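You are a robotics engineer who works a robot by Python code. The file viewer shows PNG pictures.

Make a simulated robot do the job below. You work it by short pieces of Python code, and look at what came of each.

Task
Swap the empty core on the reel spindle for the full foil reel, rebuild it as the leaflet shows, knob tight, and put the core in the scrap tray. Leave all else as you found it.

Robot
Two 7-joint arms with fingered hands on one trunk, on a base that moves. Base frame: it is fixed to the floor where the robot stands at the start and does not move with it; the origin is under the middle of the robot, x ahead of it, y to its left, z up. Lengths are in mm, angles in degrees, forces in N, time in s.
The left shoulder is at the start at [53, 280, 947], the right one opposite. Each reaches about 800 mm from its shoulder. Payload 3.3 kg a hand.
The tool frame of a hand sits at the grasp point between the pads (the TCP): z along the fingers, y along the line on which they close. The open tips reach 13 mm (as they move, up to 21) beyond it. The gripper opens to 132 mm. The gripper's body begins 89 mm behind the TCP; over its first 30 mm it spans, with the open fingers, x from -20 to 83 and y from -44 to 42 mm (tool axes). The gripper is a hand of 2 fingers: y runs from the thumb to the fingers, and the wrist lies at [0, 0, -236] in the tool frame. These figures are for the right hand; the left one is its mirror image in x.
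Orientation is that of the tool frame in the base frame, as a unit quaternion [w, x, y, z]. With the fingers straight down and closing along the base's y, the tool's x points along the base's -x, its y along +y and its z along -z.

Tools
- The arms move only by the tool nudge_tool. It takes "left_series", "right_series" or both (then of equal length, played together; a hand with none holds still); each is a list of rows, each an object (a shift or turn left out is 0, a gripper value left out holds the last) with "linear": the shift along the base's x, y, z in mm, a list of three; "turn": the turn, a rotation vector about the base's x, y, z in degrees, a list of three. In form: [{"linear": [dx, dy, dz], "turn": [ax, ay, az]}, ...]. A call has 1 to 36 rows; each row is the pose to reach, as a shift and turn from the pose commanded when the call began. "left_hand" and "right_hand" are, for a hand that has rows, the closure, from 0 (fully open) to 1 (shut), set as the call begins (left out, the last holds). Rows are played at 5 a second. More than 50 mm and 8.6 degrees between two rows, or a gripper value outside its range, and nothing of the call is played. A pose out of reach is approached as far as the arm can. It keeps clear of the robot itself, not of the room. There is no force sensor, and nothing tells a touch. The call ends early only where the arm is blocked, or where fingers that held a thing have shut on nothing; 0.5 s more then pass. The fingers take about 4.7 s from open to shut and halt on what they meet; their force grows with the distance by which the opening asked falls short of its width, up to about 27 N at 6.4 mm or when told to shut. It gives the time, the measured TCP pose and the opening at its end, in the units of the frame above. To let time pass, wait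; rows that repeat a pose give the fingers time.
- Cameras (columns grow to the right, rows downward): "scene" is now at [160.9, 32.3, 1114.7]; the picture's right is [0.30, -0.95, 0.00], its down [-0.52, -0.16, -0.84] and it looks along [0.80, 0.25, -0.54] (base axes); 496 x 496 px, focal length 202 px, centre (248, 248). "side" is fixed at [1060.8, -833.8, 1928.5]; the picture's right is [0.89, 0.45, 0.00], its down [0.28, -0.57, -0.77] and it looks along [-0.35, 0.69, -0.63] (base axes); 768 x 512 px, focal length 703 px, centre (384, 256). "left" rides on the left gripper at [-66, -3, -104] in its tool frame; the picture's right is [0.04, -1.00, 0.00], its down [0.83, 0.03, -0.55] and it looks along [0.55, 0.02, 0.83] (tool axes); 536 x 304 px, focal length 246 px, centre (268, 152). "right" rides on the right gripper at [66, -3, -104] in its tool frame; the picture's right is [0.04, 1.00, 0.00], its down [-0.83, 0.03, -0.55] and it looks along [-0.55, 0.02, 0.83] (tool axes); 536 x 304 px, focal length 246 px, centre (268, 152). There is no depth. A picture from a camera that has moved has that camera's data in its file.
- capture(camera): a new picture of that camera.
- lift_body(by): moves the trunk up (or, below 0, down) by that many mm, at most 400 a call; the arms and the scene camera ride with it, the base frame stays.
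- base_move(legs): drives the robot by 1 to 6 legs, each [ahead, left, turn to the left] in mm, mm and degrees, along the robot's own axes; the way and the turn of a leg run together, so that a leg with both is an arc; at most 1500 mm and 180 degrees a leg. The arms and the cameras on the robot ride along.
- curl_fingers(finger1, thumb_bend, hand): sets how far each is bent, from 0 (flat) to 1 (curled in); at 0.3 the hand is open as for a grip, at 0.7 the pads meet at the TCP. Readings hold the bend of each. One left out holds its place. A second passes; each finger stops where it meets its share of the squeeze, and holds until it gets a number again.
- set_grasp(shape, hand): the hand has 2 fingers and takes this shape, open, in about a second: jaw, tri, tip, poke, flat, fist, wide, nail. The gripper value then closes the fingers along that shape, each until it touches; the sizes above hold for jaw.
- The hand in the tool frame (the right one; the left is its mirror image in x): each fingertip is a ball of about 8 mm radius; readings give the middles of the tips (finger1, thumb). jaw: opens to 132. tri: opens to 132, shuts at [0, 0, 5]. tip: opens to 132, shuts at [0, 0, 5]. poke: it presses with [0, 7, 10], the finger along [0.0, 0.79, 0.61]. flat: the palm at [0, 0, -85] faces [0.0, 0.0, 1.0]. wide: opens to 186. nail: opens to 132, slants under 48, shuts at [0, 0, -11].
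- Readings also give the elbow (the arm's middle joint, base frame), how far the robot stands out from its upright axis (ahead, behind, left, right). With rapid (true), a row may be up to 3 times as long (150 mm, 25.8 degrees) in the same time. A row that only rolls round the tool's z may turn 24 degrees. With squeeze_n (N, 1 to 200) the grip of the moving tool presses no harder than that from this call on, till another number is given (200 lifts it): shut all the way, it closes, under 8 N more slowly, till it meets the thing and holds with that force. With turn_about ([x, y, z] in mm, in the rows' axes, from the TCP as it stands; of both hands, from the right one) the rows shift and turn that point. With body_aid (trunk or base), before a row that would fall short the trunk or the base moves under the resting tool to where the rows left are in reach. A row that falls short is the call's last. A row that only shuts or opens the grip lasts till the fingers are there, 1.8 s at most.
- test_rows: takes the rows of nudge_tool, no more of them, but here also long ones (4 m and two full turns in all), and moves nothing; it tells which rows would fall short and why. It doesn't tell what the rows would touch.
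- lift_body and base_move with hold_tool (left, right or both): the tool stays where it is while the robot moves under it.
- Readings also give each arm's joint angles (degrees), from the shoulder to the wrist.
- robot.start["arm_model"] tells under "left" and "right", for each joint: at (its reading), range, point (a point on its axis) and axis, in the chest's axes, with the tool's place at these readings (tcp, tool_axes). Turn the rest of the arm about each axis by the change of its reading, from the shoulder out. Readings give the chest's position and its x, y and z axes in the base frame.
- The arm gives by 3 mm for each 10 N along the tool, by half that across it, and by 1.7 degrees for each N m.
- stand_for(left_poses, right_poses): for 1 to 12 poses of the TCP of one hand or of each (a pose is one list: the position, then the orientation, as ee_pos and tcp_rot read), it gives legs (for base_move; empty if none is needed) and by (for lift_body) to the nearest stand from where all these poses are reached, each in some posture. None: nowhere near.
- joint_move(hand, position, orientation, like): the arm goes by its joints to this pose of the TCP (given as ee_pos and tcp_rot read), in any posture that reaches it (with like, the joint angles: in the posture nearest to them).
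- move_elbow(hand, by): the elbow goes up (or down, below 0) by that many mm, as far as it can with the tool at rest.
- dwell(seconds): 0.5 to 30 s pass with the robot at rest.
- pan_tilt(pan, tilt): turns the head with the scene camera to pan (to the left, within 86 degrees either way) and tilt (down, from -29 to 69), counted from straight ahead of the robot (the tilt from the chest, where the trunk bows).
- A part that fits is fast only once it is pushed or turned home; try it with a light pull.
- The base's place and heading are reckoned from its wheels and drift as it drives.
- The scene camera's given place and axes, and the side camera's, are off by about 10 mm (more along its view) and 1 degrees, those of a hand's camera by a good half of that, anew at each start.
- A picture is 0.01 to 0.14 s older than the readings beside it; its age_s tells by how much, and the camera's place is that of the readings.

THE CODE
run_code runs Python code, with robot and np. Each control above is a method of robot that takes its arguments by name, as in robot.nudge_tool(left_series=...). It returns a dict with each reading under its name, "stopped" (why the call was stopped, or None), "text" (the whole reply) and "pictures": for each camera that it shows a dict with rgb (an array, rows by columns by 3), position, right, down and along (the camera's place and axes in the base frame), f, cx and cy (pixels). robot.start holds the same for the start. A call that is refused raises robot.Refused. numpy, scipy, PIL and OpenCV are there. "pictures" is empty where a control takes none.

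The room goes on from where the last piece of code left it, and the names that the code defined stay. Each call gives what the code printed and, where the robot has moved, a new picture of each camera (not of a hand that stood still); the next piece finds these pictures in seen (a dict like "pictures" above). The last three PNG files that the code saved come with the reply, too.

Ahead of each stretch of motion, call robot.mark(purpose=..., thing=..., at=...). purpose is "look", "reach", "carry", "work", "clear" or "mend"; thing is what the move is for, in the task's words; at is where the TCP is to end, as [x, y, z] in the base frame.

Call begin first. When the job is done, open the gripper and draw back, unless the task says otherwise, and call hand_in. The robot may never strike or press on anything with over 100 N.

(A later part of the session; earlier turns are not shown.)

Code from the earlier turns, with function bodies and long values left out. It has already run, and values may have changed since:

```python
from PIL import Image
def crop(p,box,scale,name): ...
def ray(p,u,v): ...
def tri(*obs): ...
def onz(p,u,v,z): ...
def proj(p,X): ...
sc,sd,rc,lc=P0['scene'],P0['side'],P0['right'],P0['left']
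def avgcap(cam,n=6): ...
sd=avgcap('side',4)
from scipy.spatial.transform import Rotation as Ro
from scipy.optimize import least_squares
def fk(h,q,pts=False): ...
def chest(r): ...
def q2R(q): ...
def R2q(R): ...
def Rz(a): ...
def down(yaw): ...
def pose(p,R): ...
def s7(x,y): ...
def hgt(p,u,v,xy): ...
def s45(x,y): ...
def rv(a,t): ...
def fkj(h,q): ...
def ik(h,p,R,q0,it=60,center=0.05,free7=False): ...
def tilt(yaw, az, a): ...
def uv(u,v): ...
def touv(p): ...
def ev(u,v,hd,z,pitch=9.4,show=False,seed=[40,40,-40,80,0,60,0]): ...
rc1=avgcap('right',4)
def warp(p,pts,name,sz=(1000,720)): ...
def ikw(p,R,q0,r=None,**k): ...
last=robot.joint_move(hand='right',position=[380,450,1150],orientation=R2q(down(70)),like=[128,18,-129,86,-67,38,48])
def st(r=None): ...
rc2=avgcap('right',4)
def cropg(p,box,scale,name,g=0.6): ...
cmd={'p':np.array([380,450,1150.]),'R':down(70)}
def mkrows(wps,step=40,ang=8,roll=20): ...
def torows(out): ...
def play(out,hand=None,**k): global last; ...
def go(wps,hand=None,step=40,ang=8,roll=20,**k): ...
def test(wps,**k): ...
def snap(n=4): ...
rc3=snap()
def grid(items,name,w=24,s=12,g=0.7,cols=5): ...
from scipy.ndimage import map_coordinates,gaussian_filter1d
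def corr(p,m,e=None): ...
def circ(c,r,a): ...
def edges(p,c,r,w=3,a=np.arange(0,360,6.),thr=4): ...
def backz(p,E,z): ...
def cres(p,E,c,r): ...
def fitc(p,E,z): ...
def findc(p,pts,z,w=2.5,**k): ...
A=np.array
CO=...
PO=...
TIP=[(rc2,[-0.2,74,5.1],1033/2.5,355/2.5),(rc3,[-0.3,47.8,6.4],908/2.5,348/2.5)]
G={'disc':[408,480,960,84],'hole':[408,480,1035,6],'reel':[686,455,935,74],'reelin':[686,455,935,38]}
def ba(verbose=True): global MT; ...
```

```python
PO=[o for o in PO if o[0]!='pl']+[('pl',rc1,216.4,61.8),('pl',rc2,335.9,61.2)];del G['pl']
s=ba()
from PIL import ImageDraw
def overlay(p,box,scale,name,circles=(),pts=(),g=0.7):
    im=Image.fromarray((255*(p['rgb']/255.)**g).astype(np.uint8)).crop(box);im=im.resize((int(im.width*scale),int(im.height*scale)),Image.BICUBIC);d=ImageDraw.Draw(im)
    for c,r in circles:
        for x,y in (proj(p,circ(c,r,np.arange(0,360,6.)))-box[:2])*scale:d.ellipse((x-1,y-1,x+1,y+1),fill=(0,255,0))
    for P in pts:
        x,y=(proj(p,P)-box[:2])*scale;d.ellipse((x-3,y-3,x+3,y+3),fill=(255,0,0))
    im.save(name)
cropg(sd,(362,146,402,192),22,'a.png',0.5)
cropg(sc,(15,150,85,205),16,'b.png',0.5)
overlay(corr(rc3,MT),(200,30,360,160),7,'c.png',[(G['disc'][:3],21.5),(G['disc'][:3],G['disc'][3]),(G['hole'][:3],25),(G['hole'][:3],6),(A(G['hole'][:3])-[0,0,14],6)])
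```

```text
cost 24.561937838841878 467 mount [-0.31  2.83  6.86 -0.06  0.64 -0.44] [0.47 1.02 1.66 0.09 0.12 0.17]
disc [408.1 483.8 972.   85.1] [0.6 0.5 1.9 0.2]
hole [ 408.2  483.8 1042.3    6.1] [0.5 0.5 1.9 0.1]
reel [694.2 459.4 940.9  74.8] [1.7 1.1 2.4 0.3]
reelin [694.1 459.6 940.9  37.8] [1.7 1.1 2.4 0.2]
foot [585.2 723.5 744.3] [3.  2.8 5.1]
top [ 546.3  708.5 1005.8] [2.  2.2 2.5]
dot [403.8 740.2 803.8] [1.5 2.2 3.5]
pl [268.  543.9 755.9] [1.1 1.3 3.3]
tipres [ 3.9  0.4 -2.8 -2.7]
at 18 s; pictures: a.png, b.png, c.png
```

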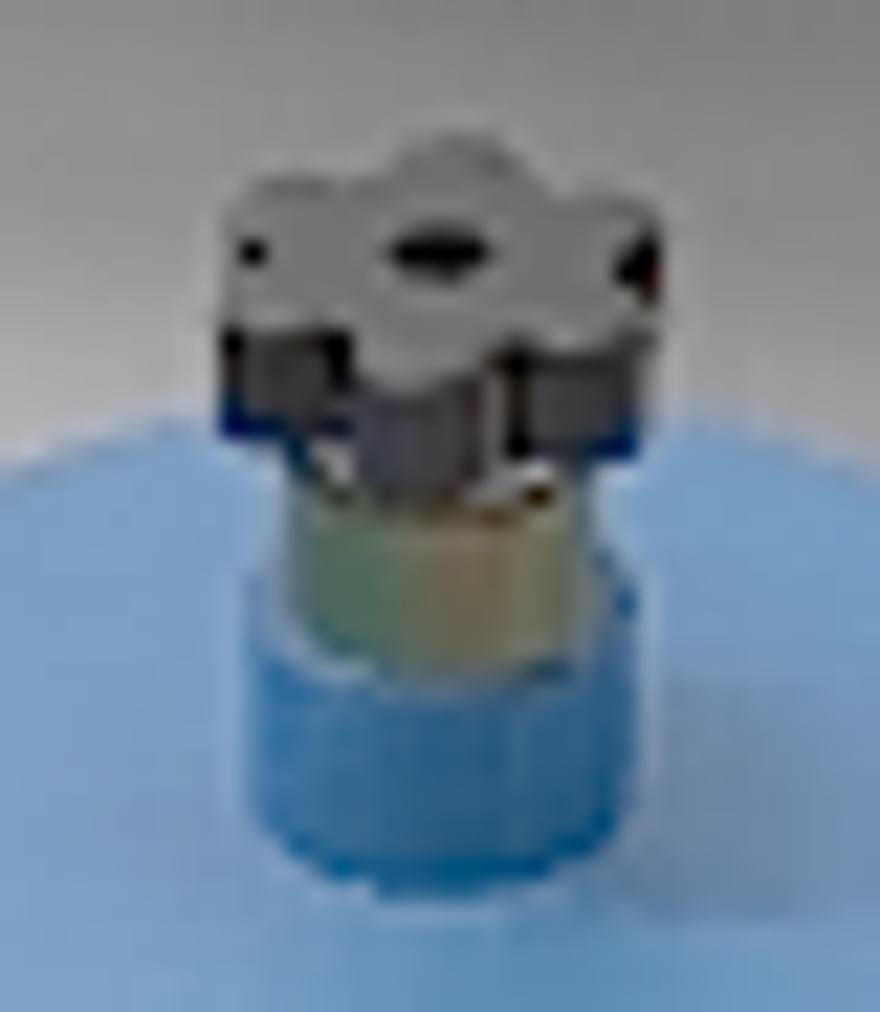

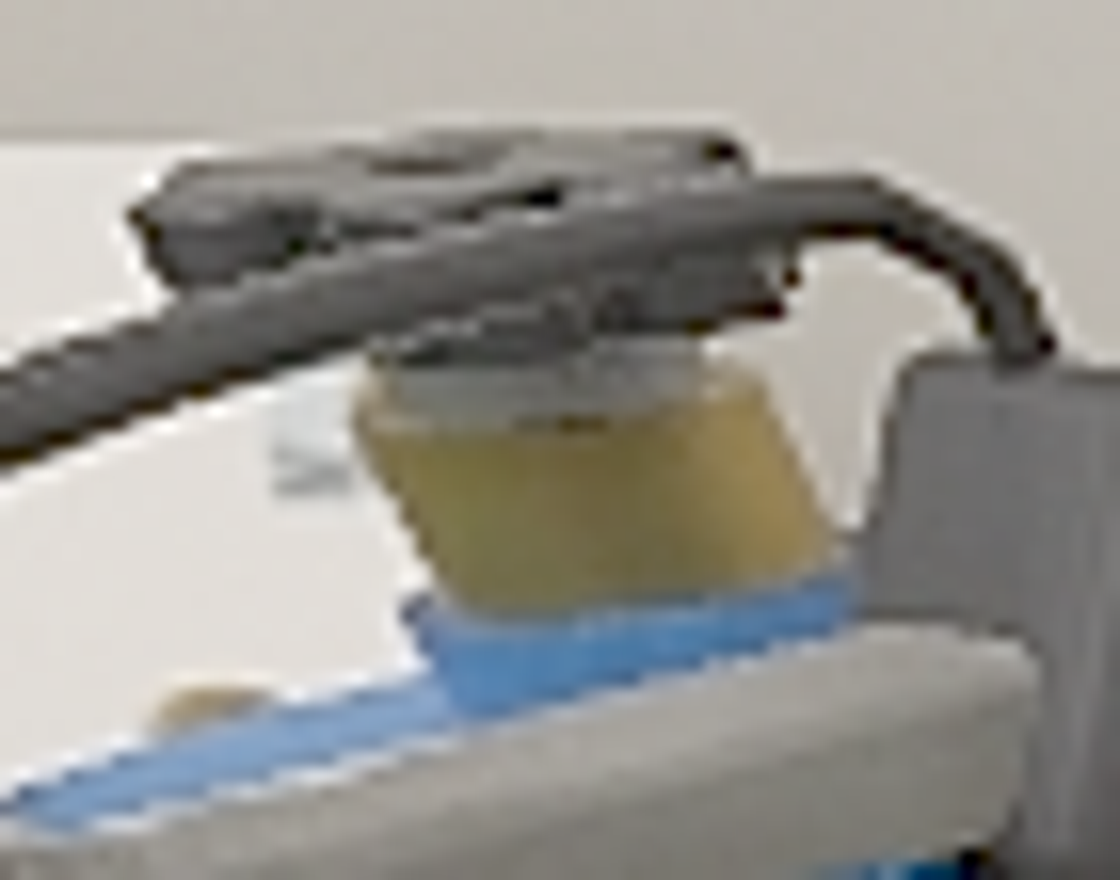

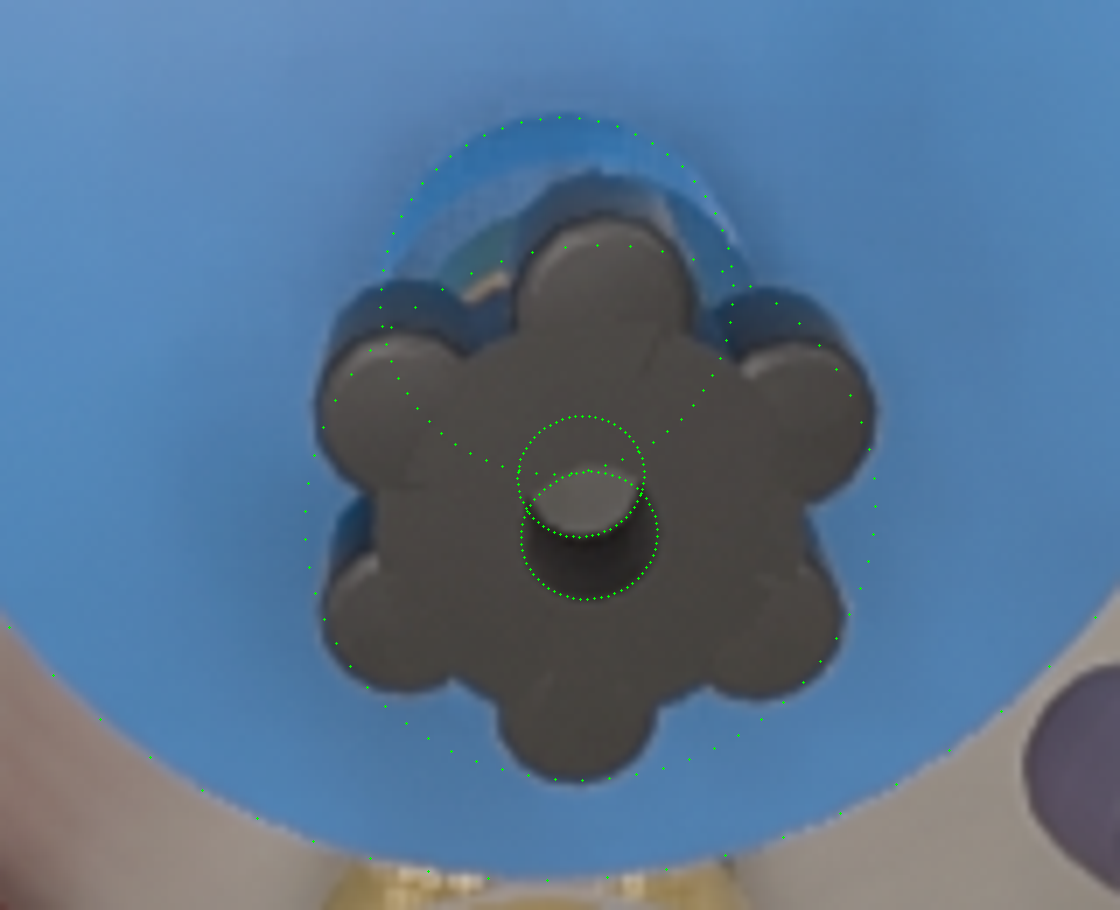

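```python
AX=A([408.0,483.8])
robot.mark(purpose='reach',thing='knob',at=[408,483.8,1042.5])
go([([*AX,1062],None,14),([*AX,1042.5],None,10)],hand=0.5)
rc4=snap()
go([(None,None)],hand=1.0)
rc5=snap()
overlay(corr(rc4,MT),(130,60,410,240),4,'a.png',[([*AX,1043],26),([*AX,1043],6.4)])
overlay(corr(rc5,MT),(130,60,410,240),4,'b.png',[([*AX,1043],26),([*AX,1043],6.4)])
cropg(avgcap('side',2),(345,115,425,205),11,'c.png')
```

```text
t 19.0 stop None pos [407.2, 483.7, 1042.2] yaw -9.5 z [-0.002 -0.004 -1.   ] w 65.1 tips [[-0.1, 40.6, 4.4], [0.2, -42.1, 4.8]] q [106.7, 17.2, -122.0, 69.3, -70.0, 24.1, 117.0] chest [-65.0, 230.7, 1328.9]
t 20.7 stop None pos [407.0, 483.5, 1042.2] yaw -9.3 z [-0.002 -0.002 -1.   ] w 37.8 tips [[0.2, 25.9, 5.3], [0.0, -24.7, 4.4]] q [106.6, 17.2, -122.0, 69.4, -69.9, 24.0, 116.9] chest [-65.4, 230.7, 1328.9]
at 21 s; pictures: scene, right, side, a.png, b.png, c.png
```

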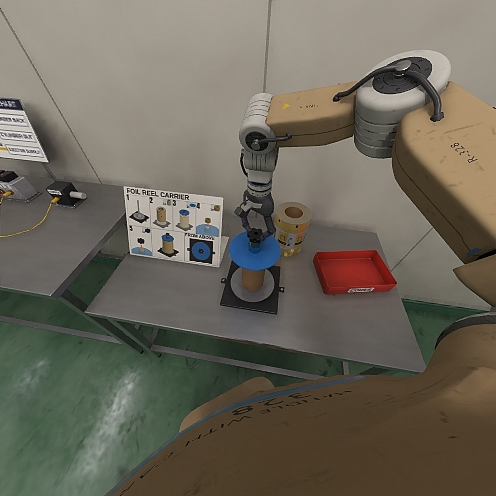

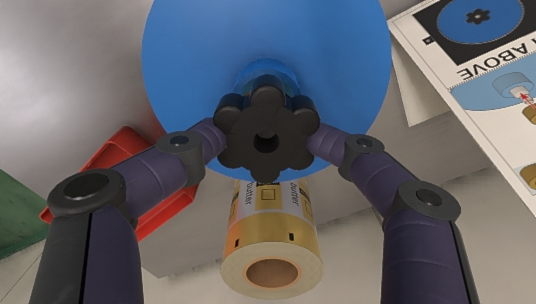

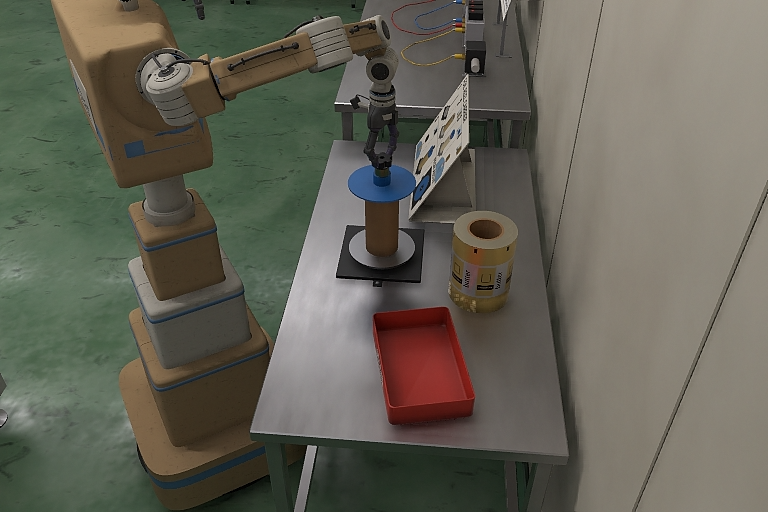

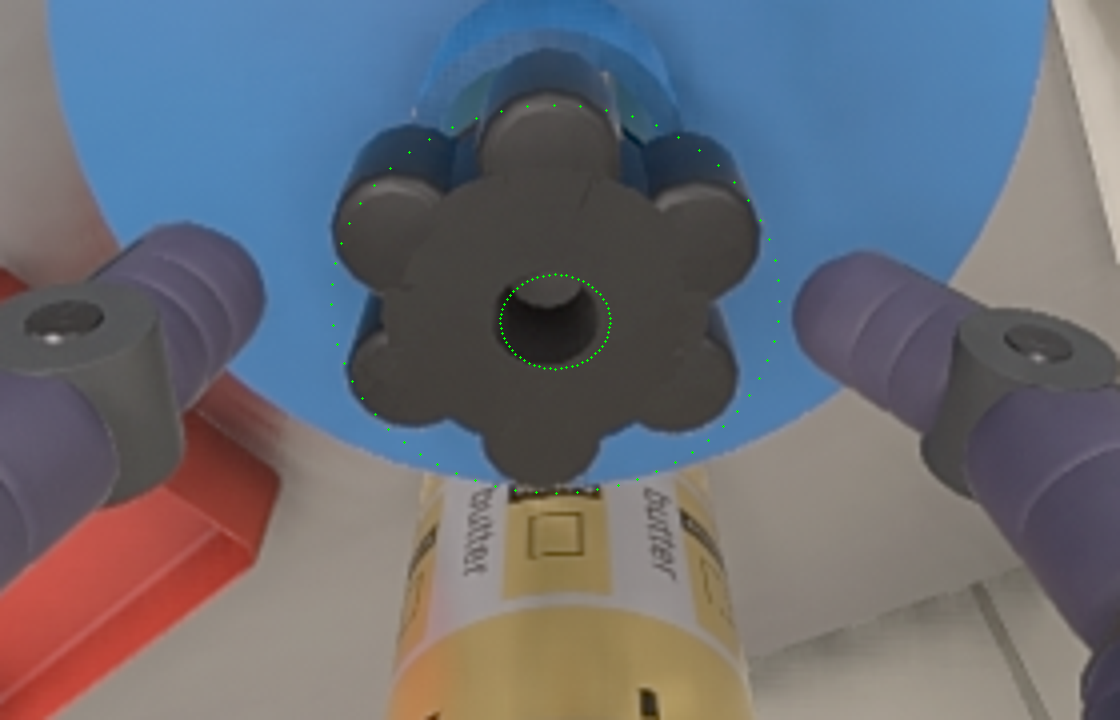

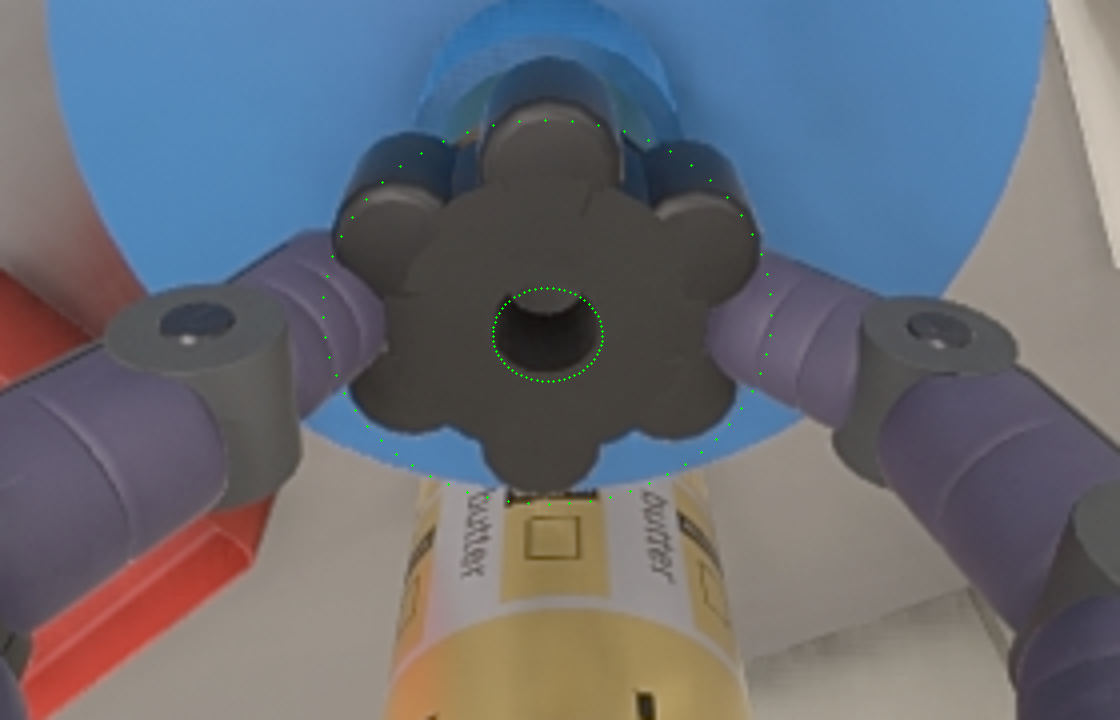

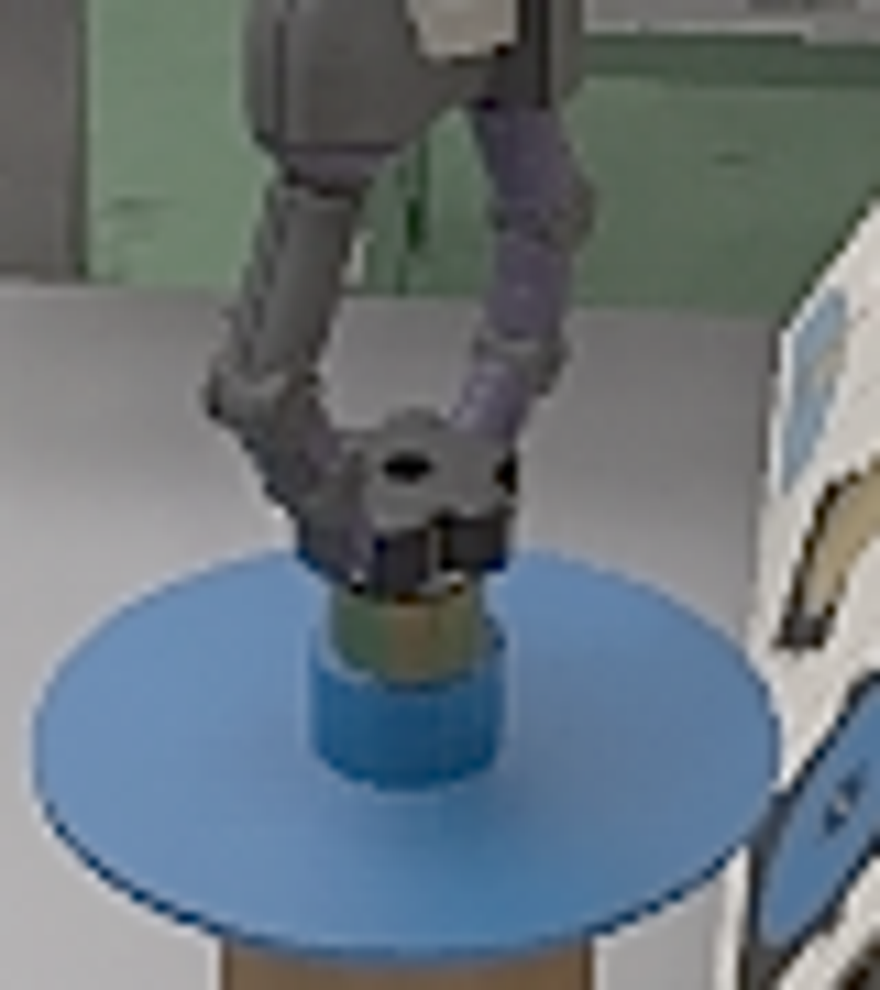

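```python
robot.mark(purpose='work',thing='knob',at=[408,483.8,1044.5])
go([(None,20,40,10),([*AX,1043.5],120)])
rc6=snap()
overlay(corr(rc6,MT),(130,60,410,240),4,'a.png',[([*AX,1043],26),([*AX,1043],6.4)])
```

```text
t 22.7 stop None pos [407.4, 484.7, 1041.4] yaw 130.8 z [-0.003 -0.003 -1.   ] w 37.8 tips [[0.2, 25.9, 5.3], [-0.1, -25.8, 3.2]] q [109.7, 15.9, -128.8, 71.6, -63.6, 28.0, -19.3] chest [-66.1, 232.9, 1328.0]
at 23 s; pictures: scene, right, side, a.png
```

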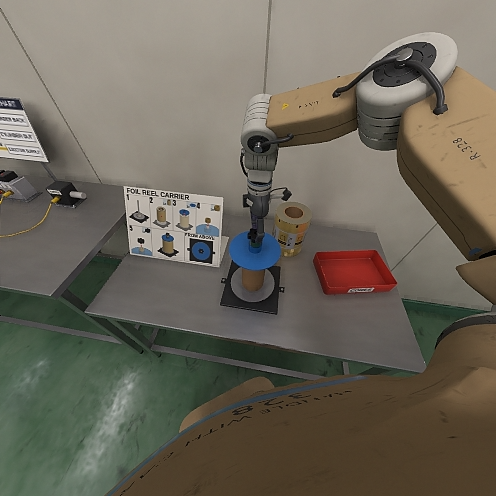

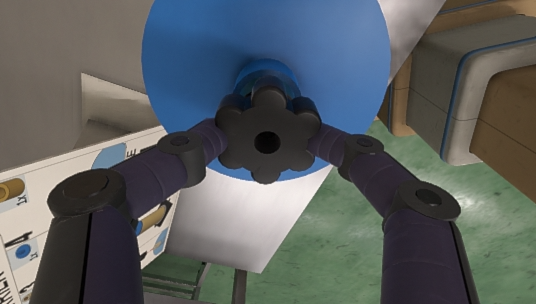

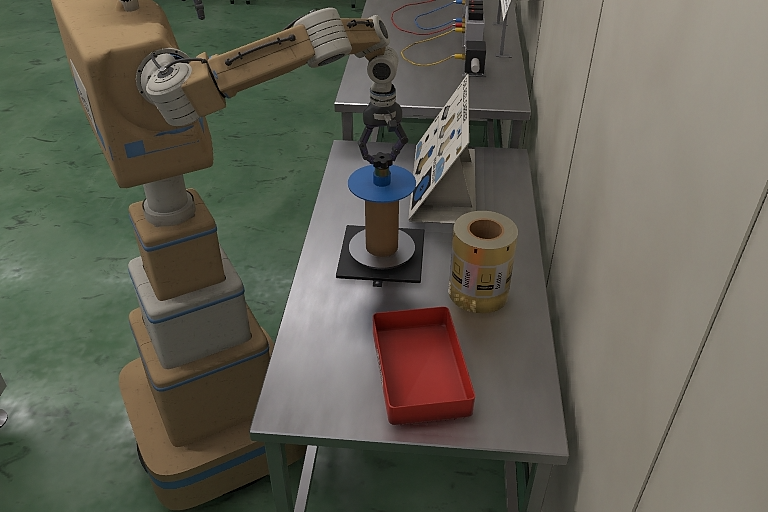

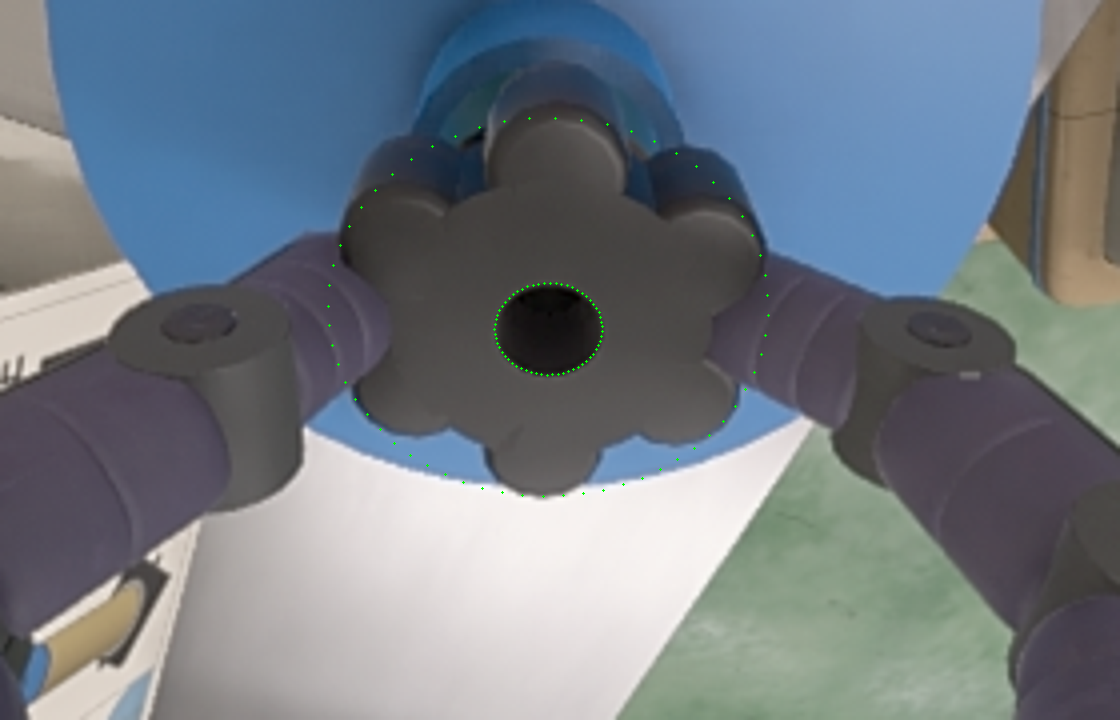

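```python
go([([*AX,1045],140)])
rc7=snap()
overlay(corr(rc7,MT),(130,60,410,240),4,'a.png',[([*AX,1043],26),([*AX,1043],6.4)])
def fit3(p,c,r,w=3,**k):
    c=A(c,float)
    for ww in(w,2,1.5):
        E=edges(p,c,r,ww,**k);s=least_squares(lambda x:cres(p,E,x,r),c,loss='cauchy',f_scale=0.3);c=s.x
    return c,E[abs(s.fun)<0.5]
def intool(p,X): return (q2R(p['r']['right_tcp_rot']).T@(A(X)-p['r']['right_ee_pos'])).round(2)
for p in(rc3,rc4,rc5,rc6,rc7):
    c,E=fit3(corr(p,MT),G['disc'][:3],85.1,a=np.arange(0,360,2.));print(c.round(1),len(E),intool(p,c),p['cmd'][0],p['r']['right_ee_pos'])
```

```text
t 24.5 stop None pos [406.9, 484.4, 1043.1] yaw -89.3 z [-0.004 -0.004 -1.   ] w 37.8 tips [[0.5, 25.3, 5.2], [-1.0, -26.4, 4.0]] q [111.8, 14.7, -133.9, 73.3, -58.5, 30.6, -156.0] chest [-66.9, 231.5, 1330.0]
[408. 484. 972.] 127 [ -1.43  12.38 112.27] [ 405.  473. 1085.] [404.8, 472.5, 1084.3]
[407.6 482.7 972.5] 107 [-0.64 -0.64 69.69] [ 408.   483.8 1042.5] [407.2, 483.7, 1042.2]
[407.4 483.6 972. ] 101 [-0.49  0.3  70.17] [ 408.   483.8 1042.5] [407.0, 483.5, 1042.2]
[408.6 483.  973.6] 96 [ 2.1  -0.13 67.83] [ 408.   483.8 1043.5] [407.4, 484.7, 1041.4]
[407.1 483.4 971.7] 99 [-0.67  0.49 71.36] [ 408.   483.8 1045. ] [406.9, 484.4, 1043.1]
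at 25 s; pictures: scene, right, side, a.png
```

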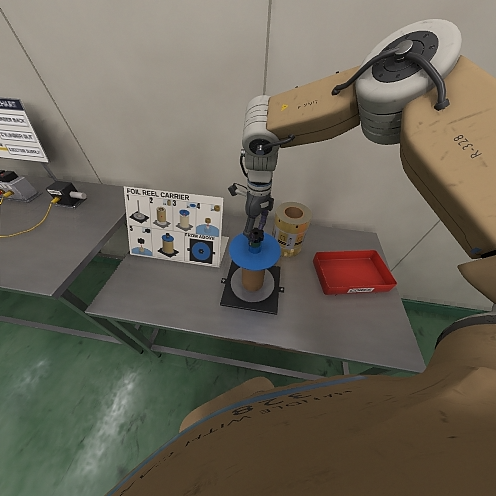

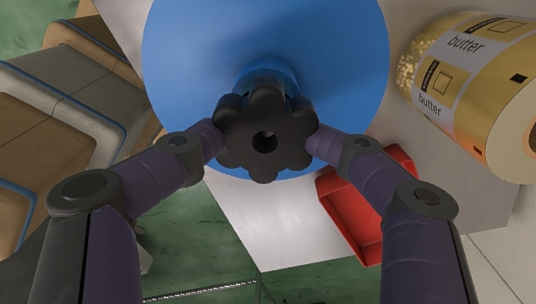

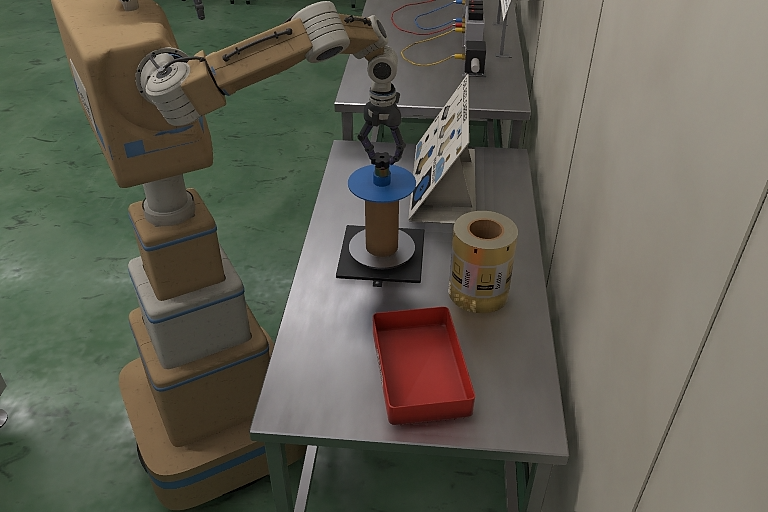

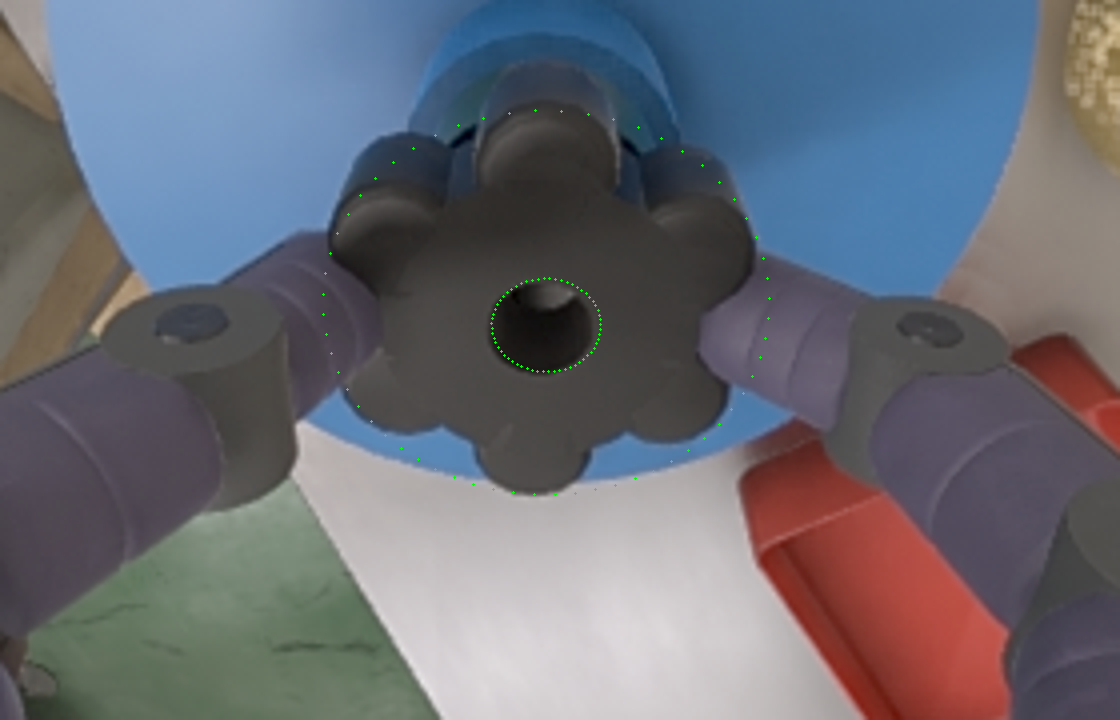

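```python
AX=A([408.3,483.7])
def nomcam(p):
    R=q2R(p['r']['right_tcp_rot']);t=A(p['r']['right_ee_pos']);t2,R2=p['cmd'];M=R2@R.T;q=dict(p)
    q['position']=t2+M@(p['position']-t)
    for k in('right','down','along'):q[k]=M@p[k]
    return corr(q,MT)
def discz(p):
    c,E=fit3(nomcam(p),G['disc'][:3],85.1,w=4,a=np.arange(0,360,2.));return (p['cmd'][0]-c).round(2),len(E)
for p in(rc4,rc5,rc6,rc7):print(discz(p),p['cmd'][0][2])
def stroke(z0,z1,back,fwd):
    go([(None,None),([*AX,z0],back)],hand=0.52,roll=23.5)
    a=snap(2)
    go([(None,None),([*AX,z1],fwd)],hand=1.0,roll=23.5)
    b=snap(3);print(discz(a),discz(b));return a,b
robot.mark(purpose='work',thing='knob',at=[408.3,483.7,1047.5])
ra,rb=stroke(1043.9,1047.5,-300,300)
overlay(nomcam(rb),(130,60,410,240),4,'a.png')
```

```text
(array([-0.66,  0.59, 69.64]), 108) 1042.5
(array([-0.66, -0.28, 70.11]), 99) 1042.5
(array([-1.59,  1.43, 67.82]), 97) 1043.5
(array([-0.65,  0.45, 71.43]), 99) 1045.0
t 29.3 stop None pos [408.2, 483.6, 1044.4] yaw -29.5 z [ 0.002  0.001 -1.   ] w 63.3 tips [[0.2, 39.2, 5.0], [0.2, -40.5, 4.3]] q [105.2, 17.8, -117.8, 68.2, -73.6, 21.3, 135.1] chest [-66.3, 230.4, 1328.8]
t 33.8 stop None pos [407.3, 484.1, 1046.4] yaw -89.5 z [ 0.001  0.001 -1.   ] w 37.1 tips [[0.2, 24.8, 4.3], [0.1, -25.4, 4.1]] q [113.0, 14.7, -134.7, 74.7, -57.4, 30.6, -154.8] chest [-65.7, 230.9, 1328.8]
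(array([ 0.4 ,  0.51, 72.24]), 102) (array([ 0.27,  0.59, 74.04]), 99)
at 34 s; pictures: scene, side, a.png
```

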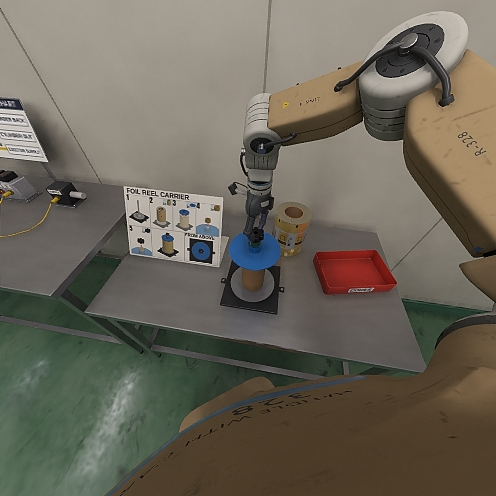

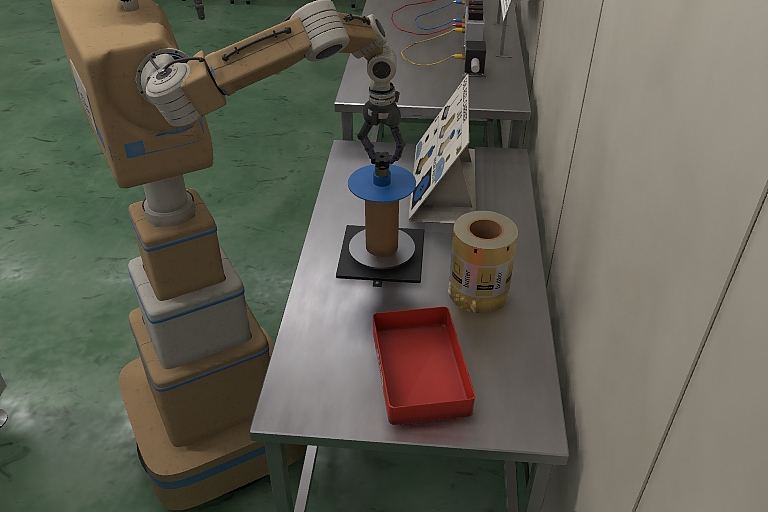

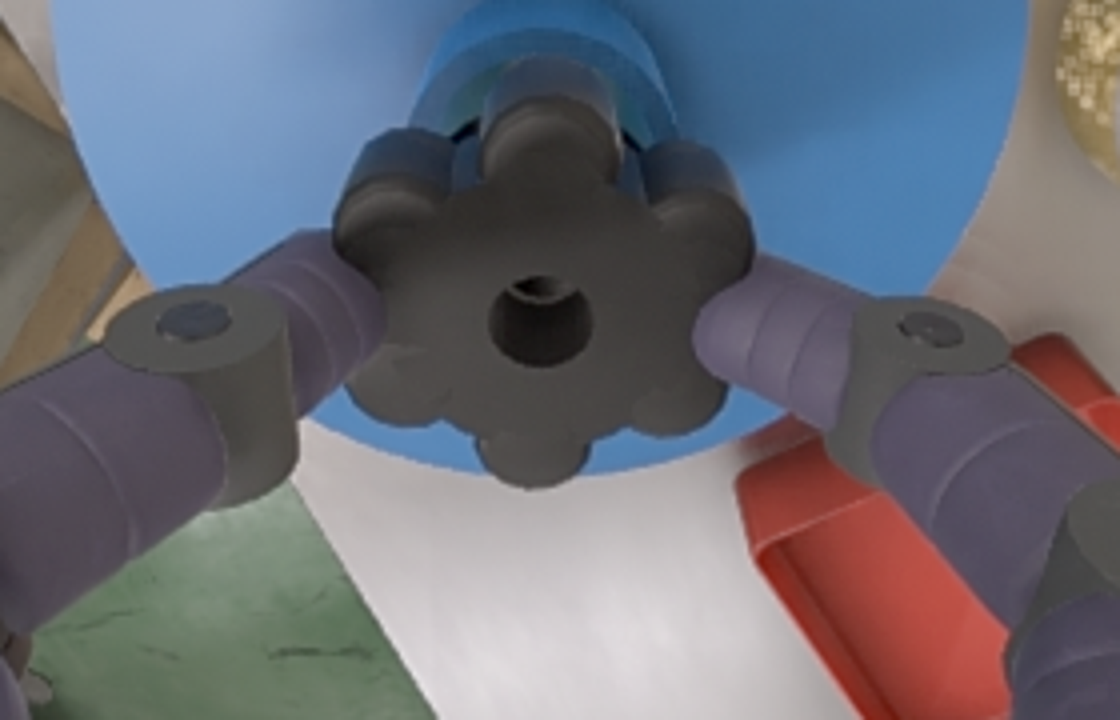

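```python
def knobz(p):
    q=nomcam(p);t=p['cmd'][0];R=p['cmd'][1];yaw=np.degrees(np.arctan2(-R[0,1],R[1,1]))
    c=A([t[0],t[1],t[2]+1.0])
    for ww in(3,2):
        E=edges(q,c,6.2,ww,a=yaw+np.arange(-100,101,8.),thr=1.5)
        s=least_squares(lambda x:cres(q,E,t+R@[0,x[0],x[1]],6.2),[0,-1],loss='cauchy',f_scale=.3);c=t+R@[0,s.x[0],s.x[1]]
    return s.x.round(2)
for p in(rc4,rc5,rc6,rc7,ra,rb):print(knobz(p),(discz(p)[0][2]-knobz(p)[1]).round(1))
robot.mark(purpose='work',thing='knob',at=[408.3,483.7,1047.5])
ra,rb=stroke(1043.2,1047.5,-300,300)
for p in(ra,rb):print(knobz(p),(discz(p)[0][2]-knobz(p)[1]).round(1))
overlay(nomcam(rb),(130,60,410,240),4,'a.png')
```

```text
[-1.04 -1.49] 71.1
[ 0.09 -0.62] 70.7
[ 0.21 -0.57] 68.4
[ 0.28 -1.63] 73.1
[-0.4   0.63] 71.6
[-0.1   0.43] 73.6
t 37.9 stop None pos [408.7, 484.8, 1043.0] yaw -29.9 z [ 0.004 -0.001 -1.   ] w 63.9 tips [[0.0, 40.0, 4.6], [-0.3, -39.5, 5.1]] q [105.1, 18.0, -117.6, 68.3, -73.7, 21.1, 135.4] chest [-65.7, 230.6, 1328.9]
t 42.2 stop None pos [406.8, 483.5, 1044.1] yaw -89.2 z [-0.003 -0.006 -1.   ] w 35.2 tips [[0.3, 25.0, 5.0], [0.1, -26.0, 3.6]] q [112.0, 14.7, -133.4, 73.4, -59.2, 30.5, -156.3] chest [-66.0, 231.2, 1329.1]
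(array([ 1.38,  1.77, 71.04]), 101) (array([-0.34, -1.01, 71.42]), 96)
[-2.04 -1.73] 72.8
[ 0.16 -2.76] 74.2
at 42 s; pictures: scene, side, a.png
```

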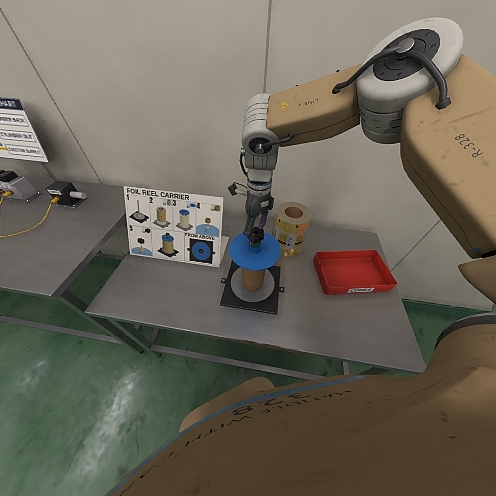

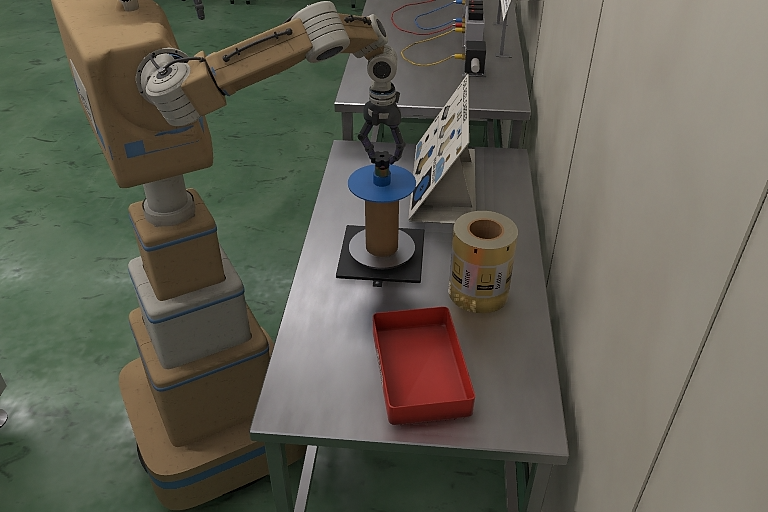

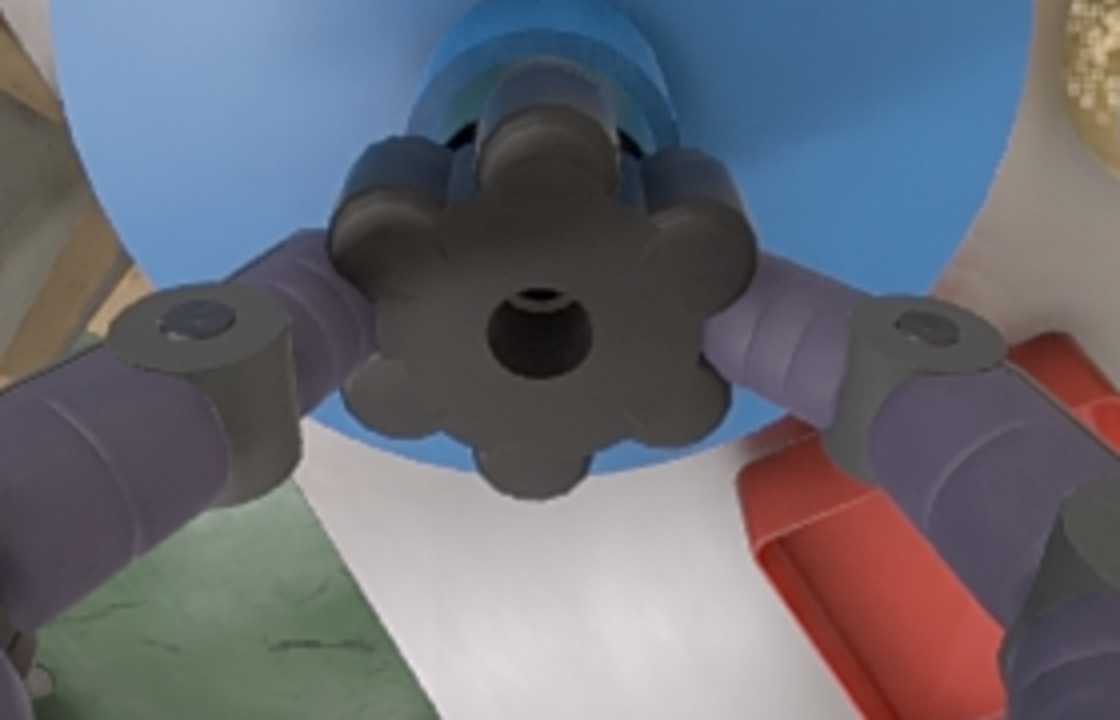

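```python
robot.mark(purpose='work',thing='knob',at=[408.3,483.7,1049])
ra,rb=stroke(1044.5,1049,-300,300)
for p in(ra,rb):print(knobz(p),(discz(p)[0][2]-knobz(p)[1]).round(1))
overlay(nomcam(rb),(130,60,410,240),4,'a.png')
```

```text
t 46.2 stop None pos [407.5, 484.0, 1046.0] yaw -29.7 z [ 0.001 -0.004 -1.   ] w 63.5 tips [[0.0, 39.4, 5.4], [-0.1, -40.9, 5.4]] q [105.2, 17.6, -117.9, 67.8, -73.7, 21.7, 135.2] chest [-65.7, 230.5, 1329.3]
t 50.7 stop None pos [407.6, 484.3, 1045.9] yaw -89.6 z [-0.003 -0.003 -1.   ] w 36.6 tips [[0.1, 25.2, 5.3], [0.1, -25.4, 3.3]] q [112.1, 14.9, -133.3, 73.4, -59.3, 30.5, -156.1] chest [-67.1, 231.3, 1329.5]
(array([ 0.76,  0.36, 72.93]), 95) (array([ 6.900e-01, -3.000e-02,  7.335e+01]), 96)
[-1.13 -1.52] 74.4
[-0.97 -3.18] 76.5
at 51 s; pictures: scene, side, a.png
```

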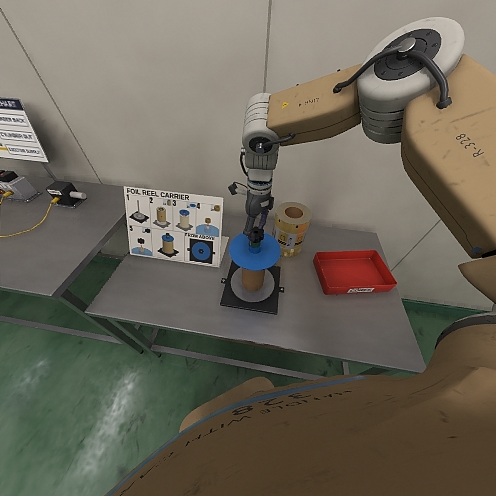

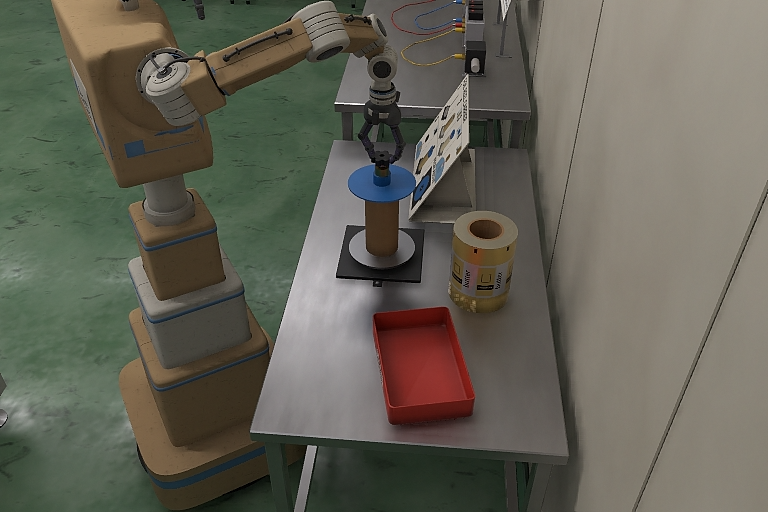

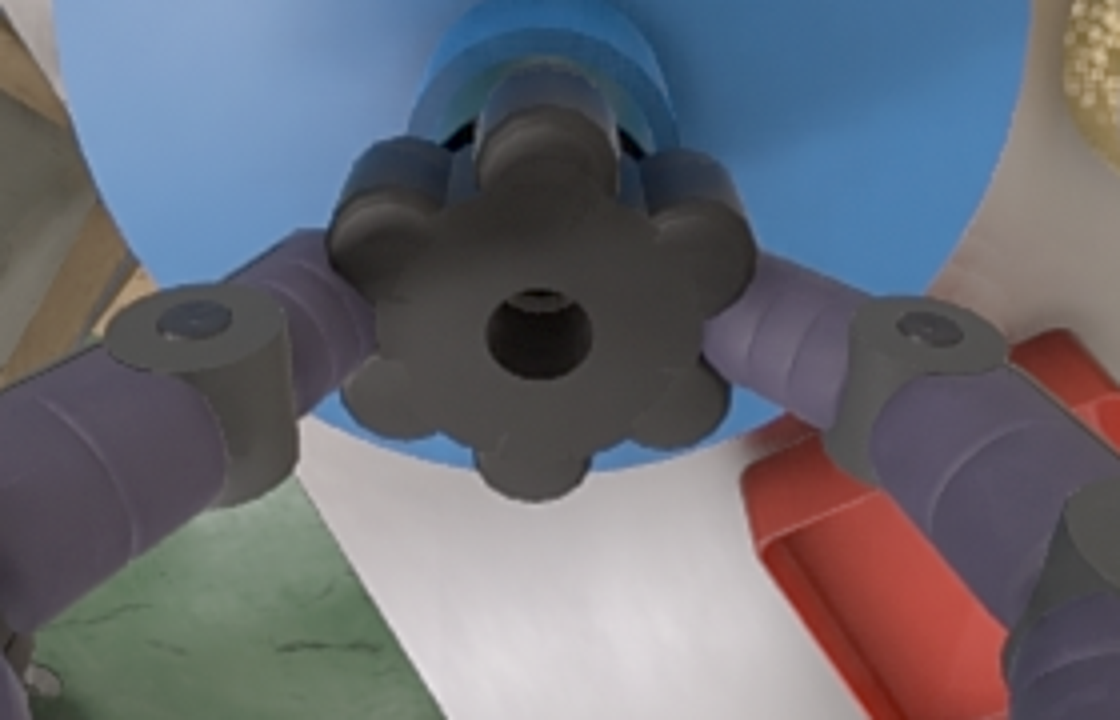

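```python
robot.mark(purpose='work',thing='knob',at=[408.3,483.7,1050.5])
ra,rb=stroke(1046,1050.5,-300,300)
for p in(ra,rb):print(knobz(p),(discz(p)[0][2]-knobz(p)[1]).round(1))
overlay(nomcam(rb),(130,60,410,240),4,'a.png')
cropg(avgcap('side',2),(355,135,410,200),14,'c.png')
```

```text
t 54.7 stop None pos [408.2, 484.1, 1045.5] yaw -29.5 z [-0.005 -0.005 -1.   ] w 63.8 tips [[0.2, 39.6, 4.7], [-0.8, -40.2, 5.6]] q [106.2, 17.4, -119.8, 68.4, -72.3, 23.2, 135.7] chest [-66.4, 231.2, 1328.1]
t 59.4 stop None pos [407.4, 484.3, 1050.5] yaw -89.5 z [-0.001 -0.004 -1.   ] w 35.7 tips [[0.2, 24.8, 4.9], [0.3, -26.4, 3.7]] q [112.7, 14.7, -133.4, 73.3, -59.6, 31.0, -156.2] chest [-66.0, 231.5, 1330.5]
(array([-0.22, -0.73, 72.26]), 100) (array([ 0.69,  0.69, 76.32]), 79)
[ 0.08 -3.  ] 75.3
[-0.08 -1.14] 77.5
at 59 s; pictures: scene, right, side, a.png, c.png
```

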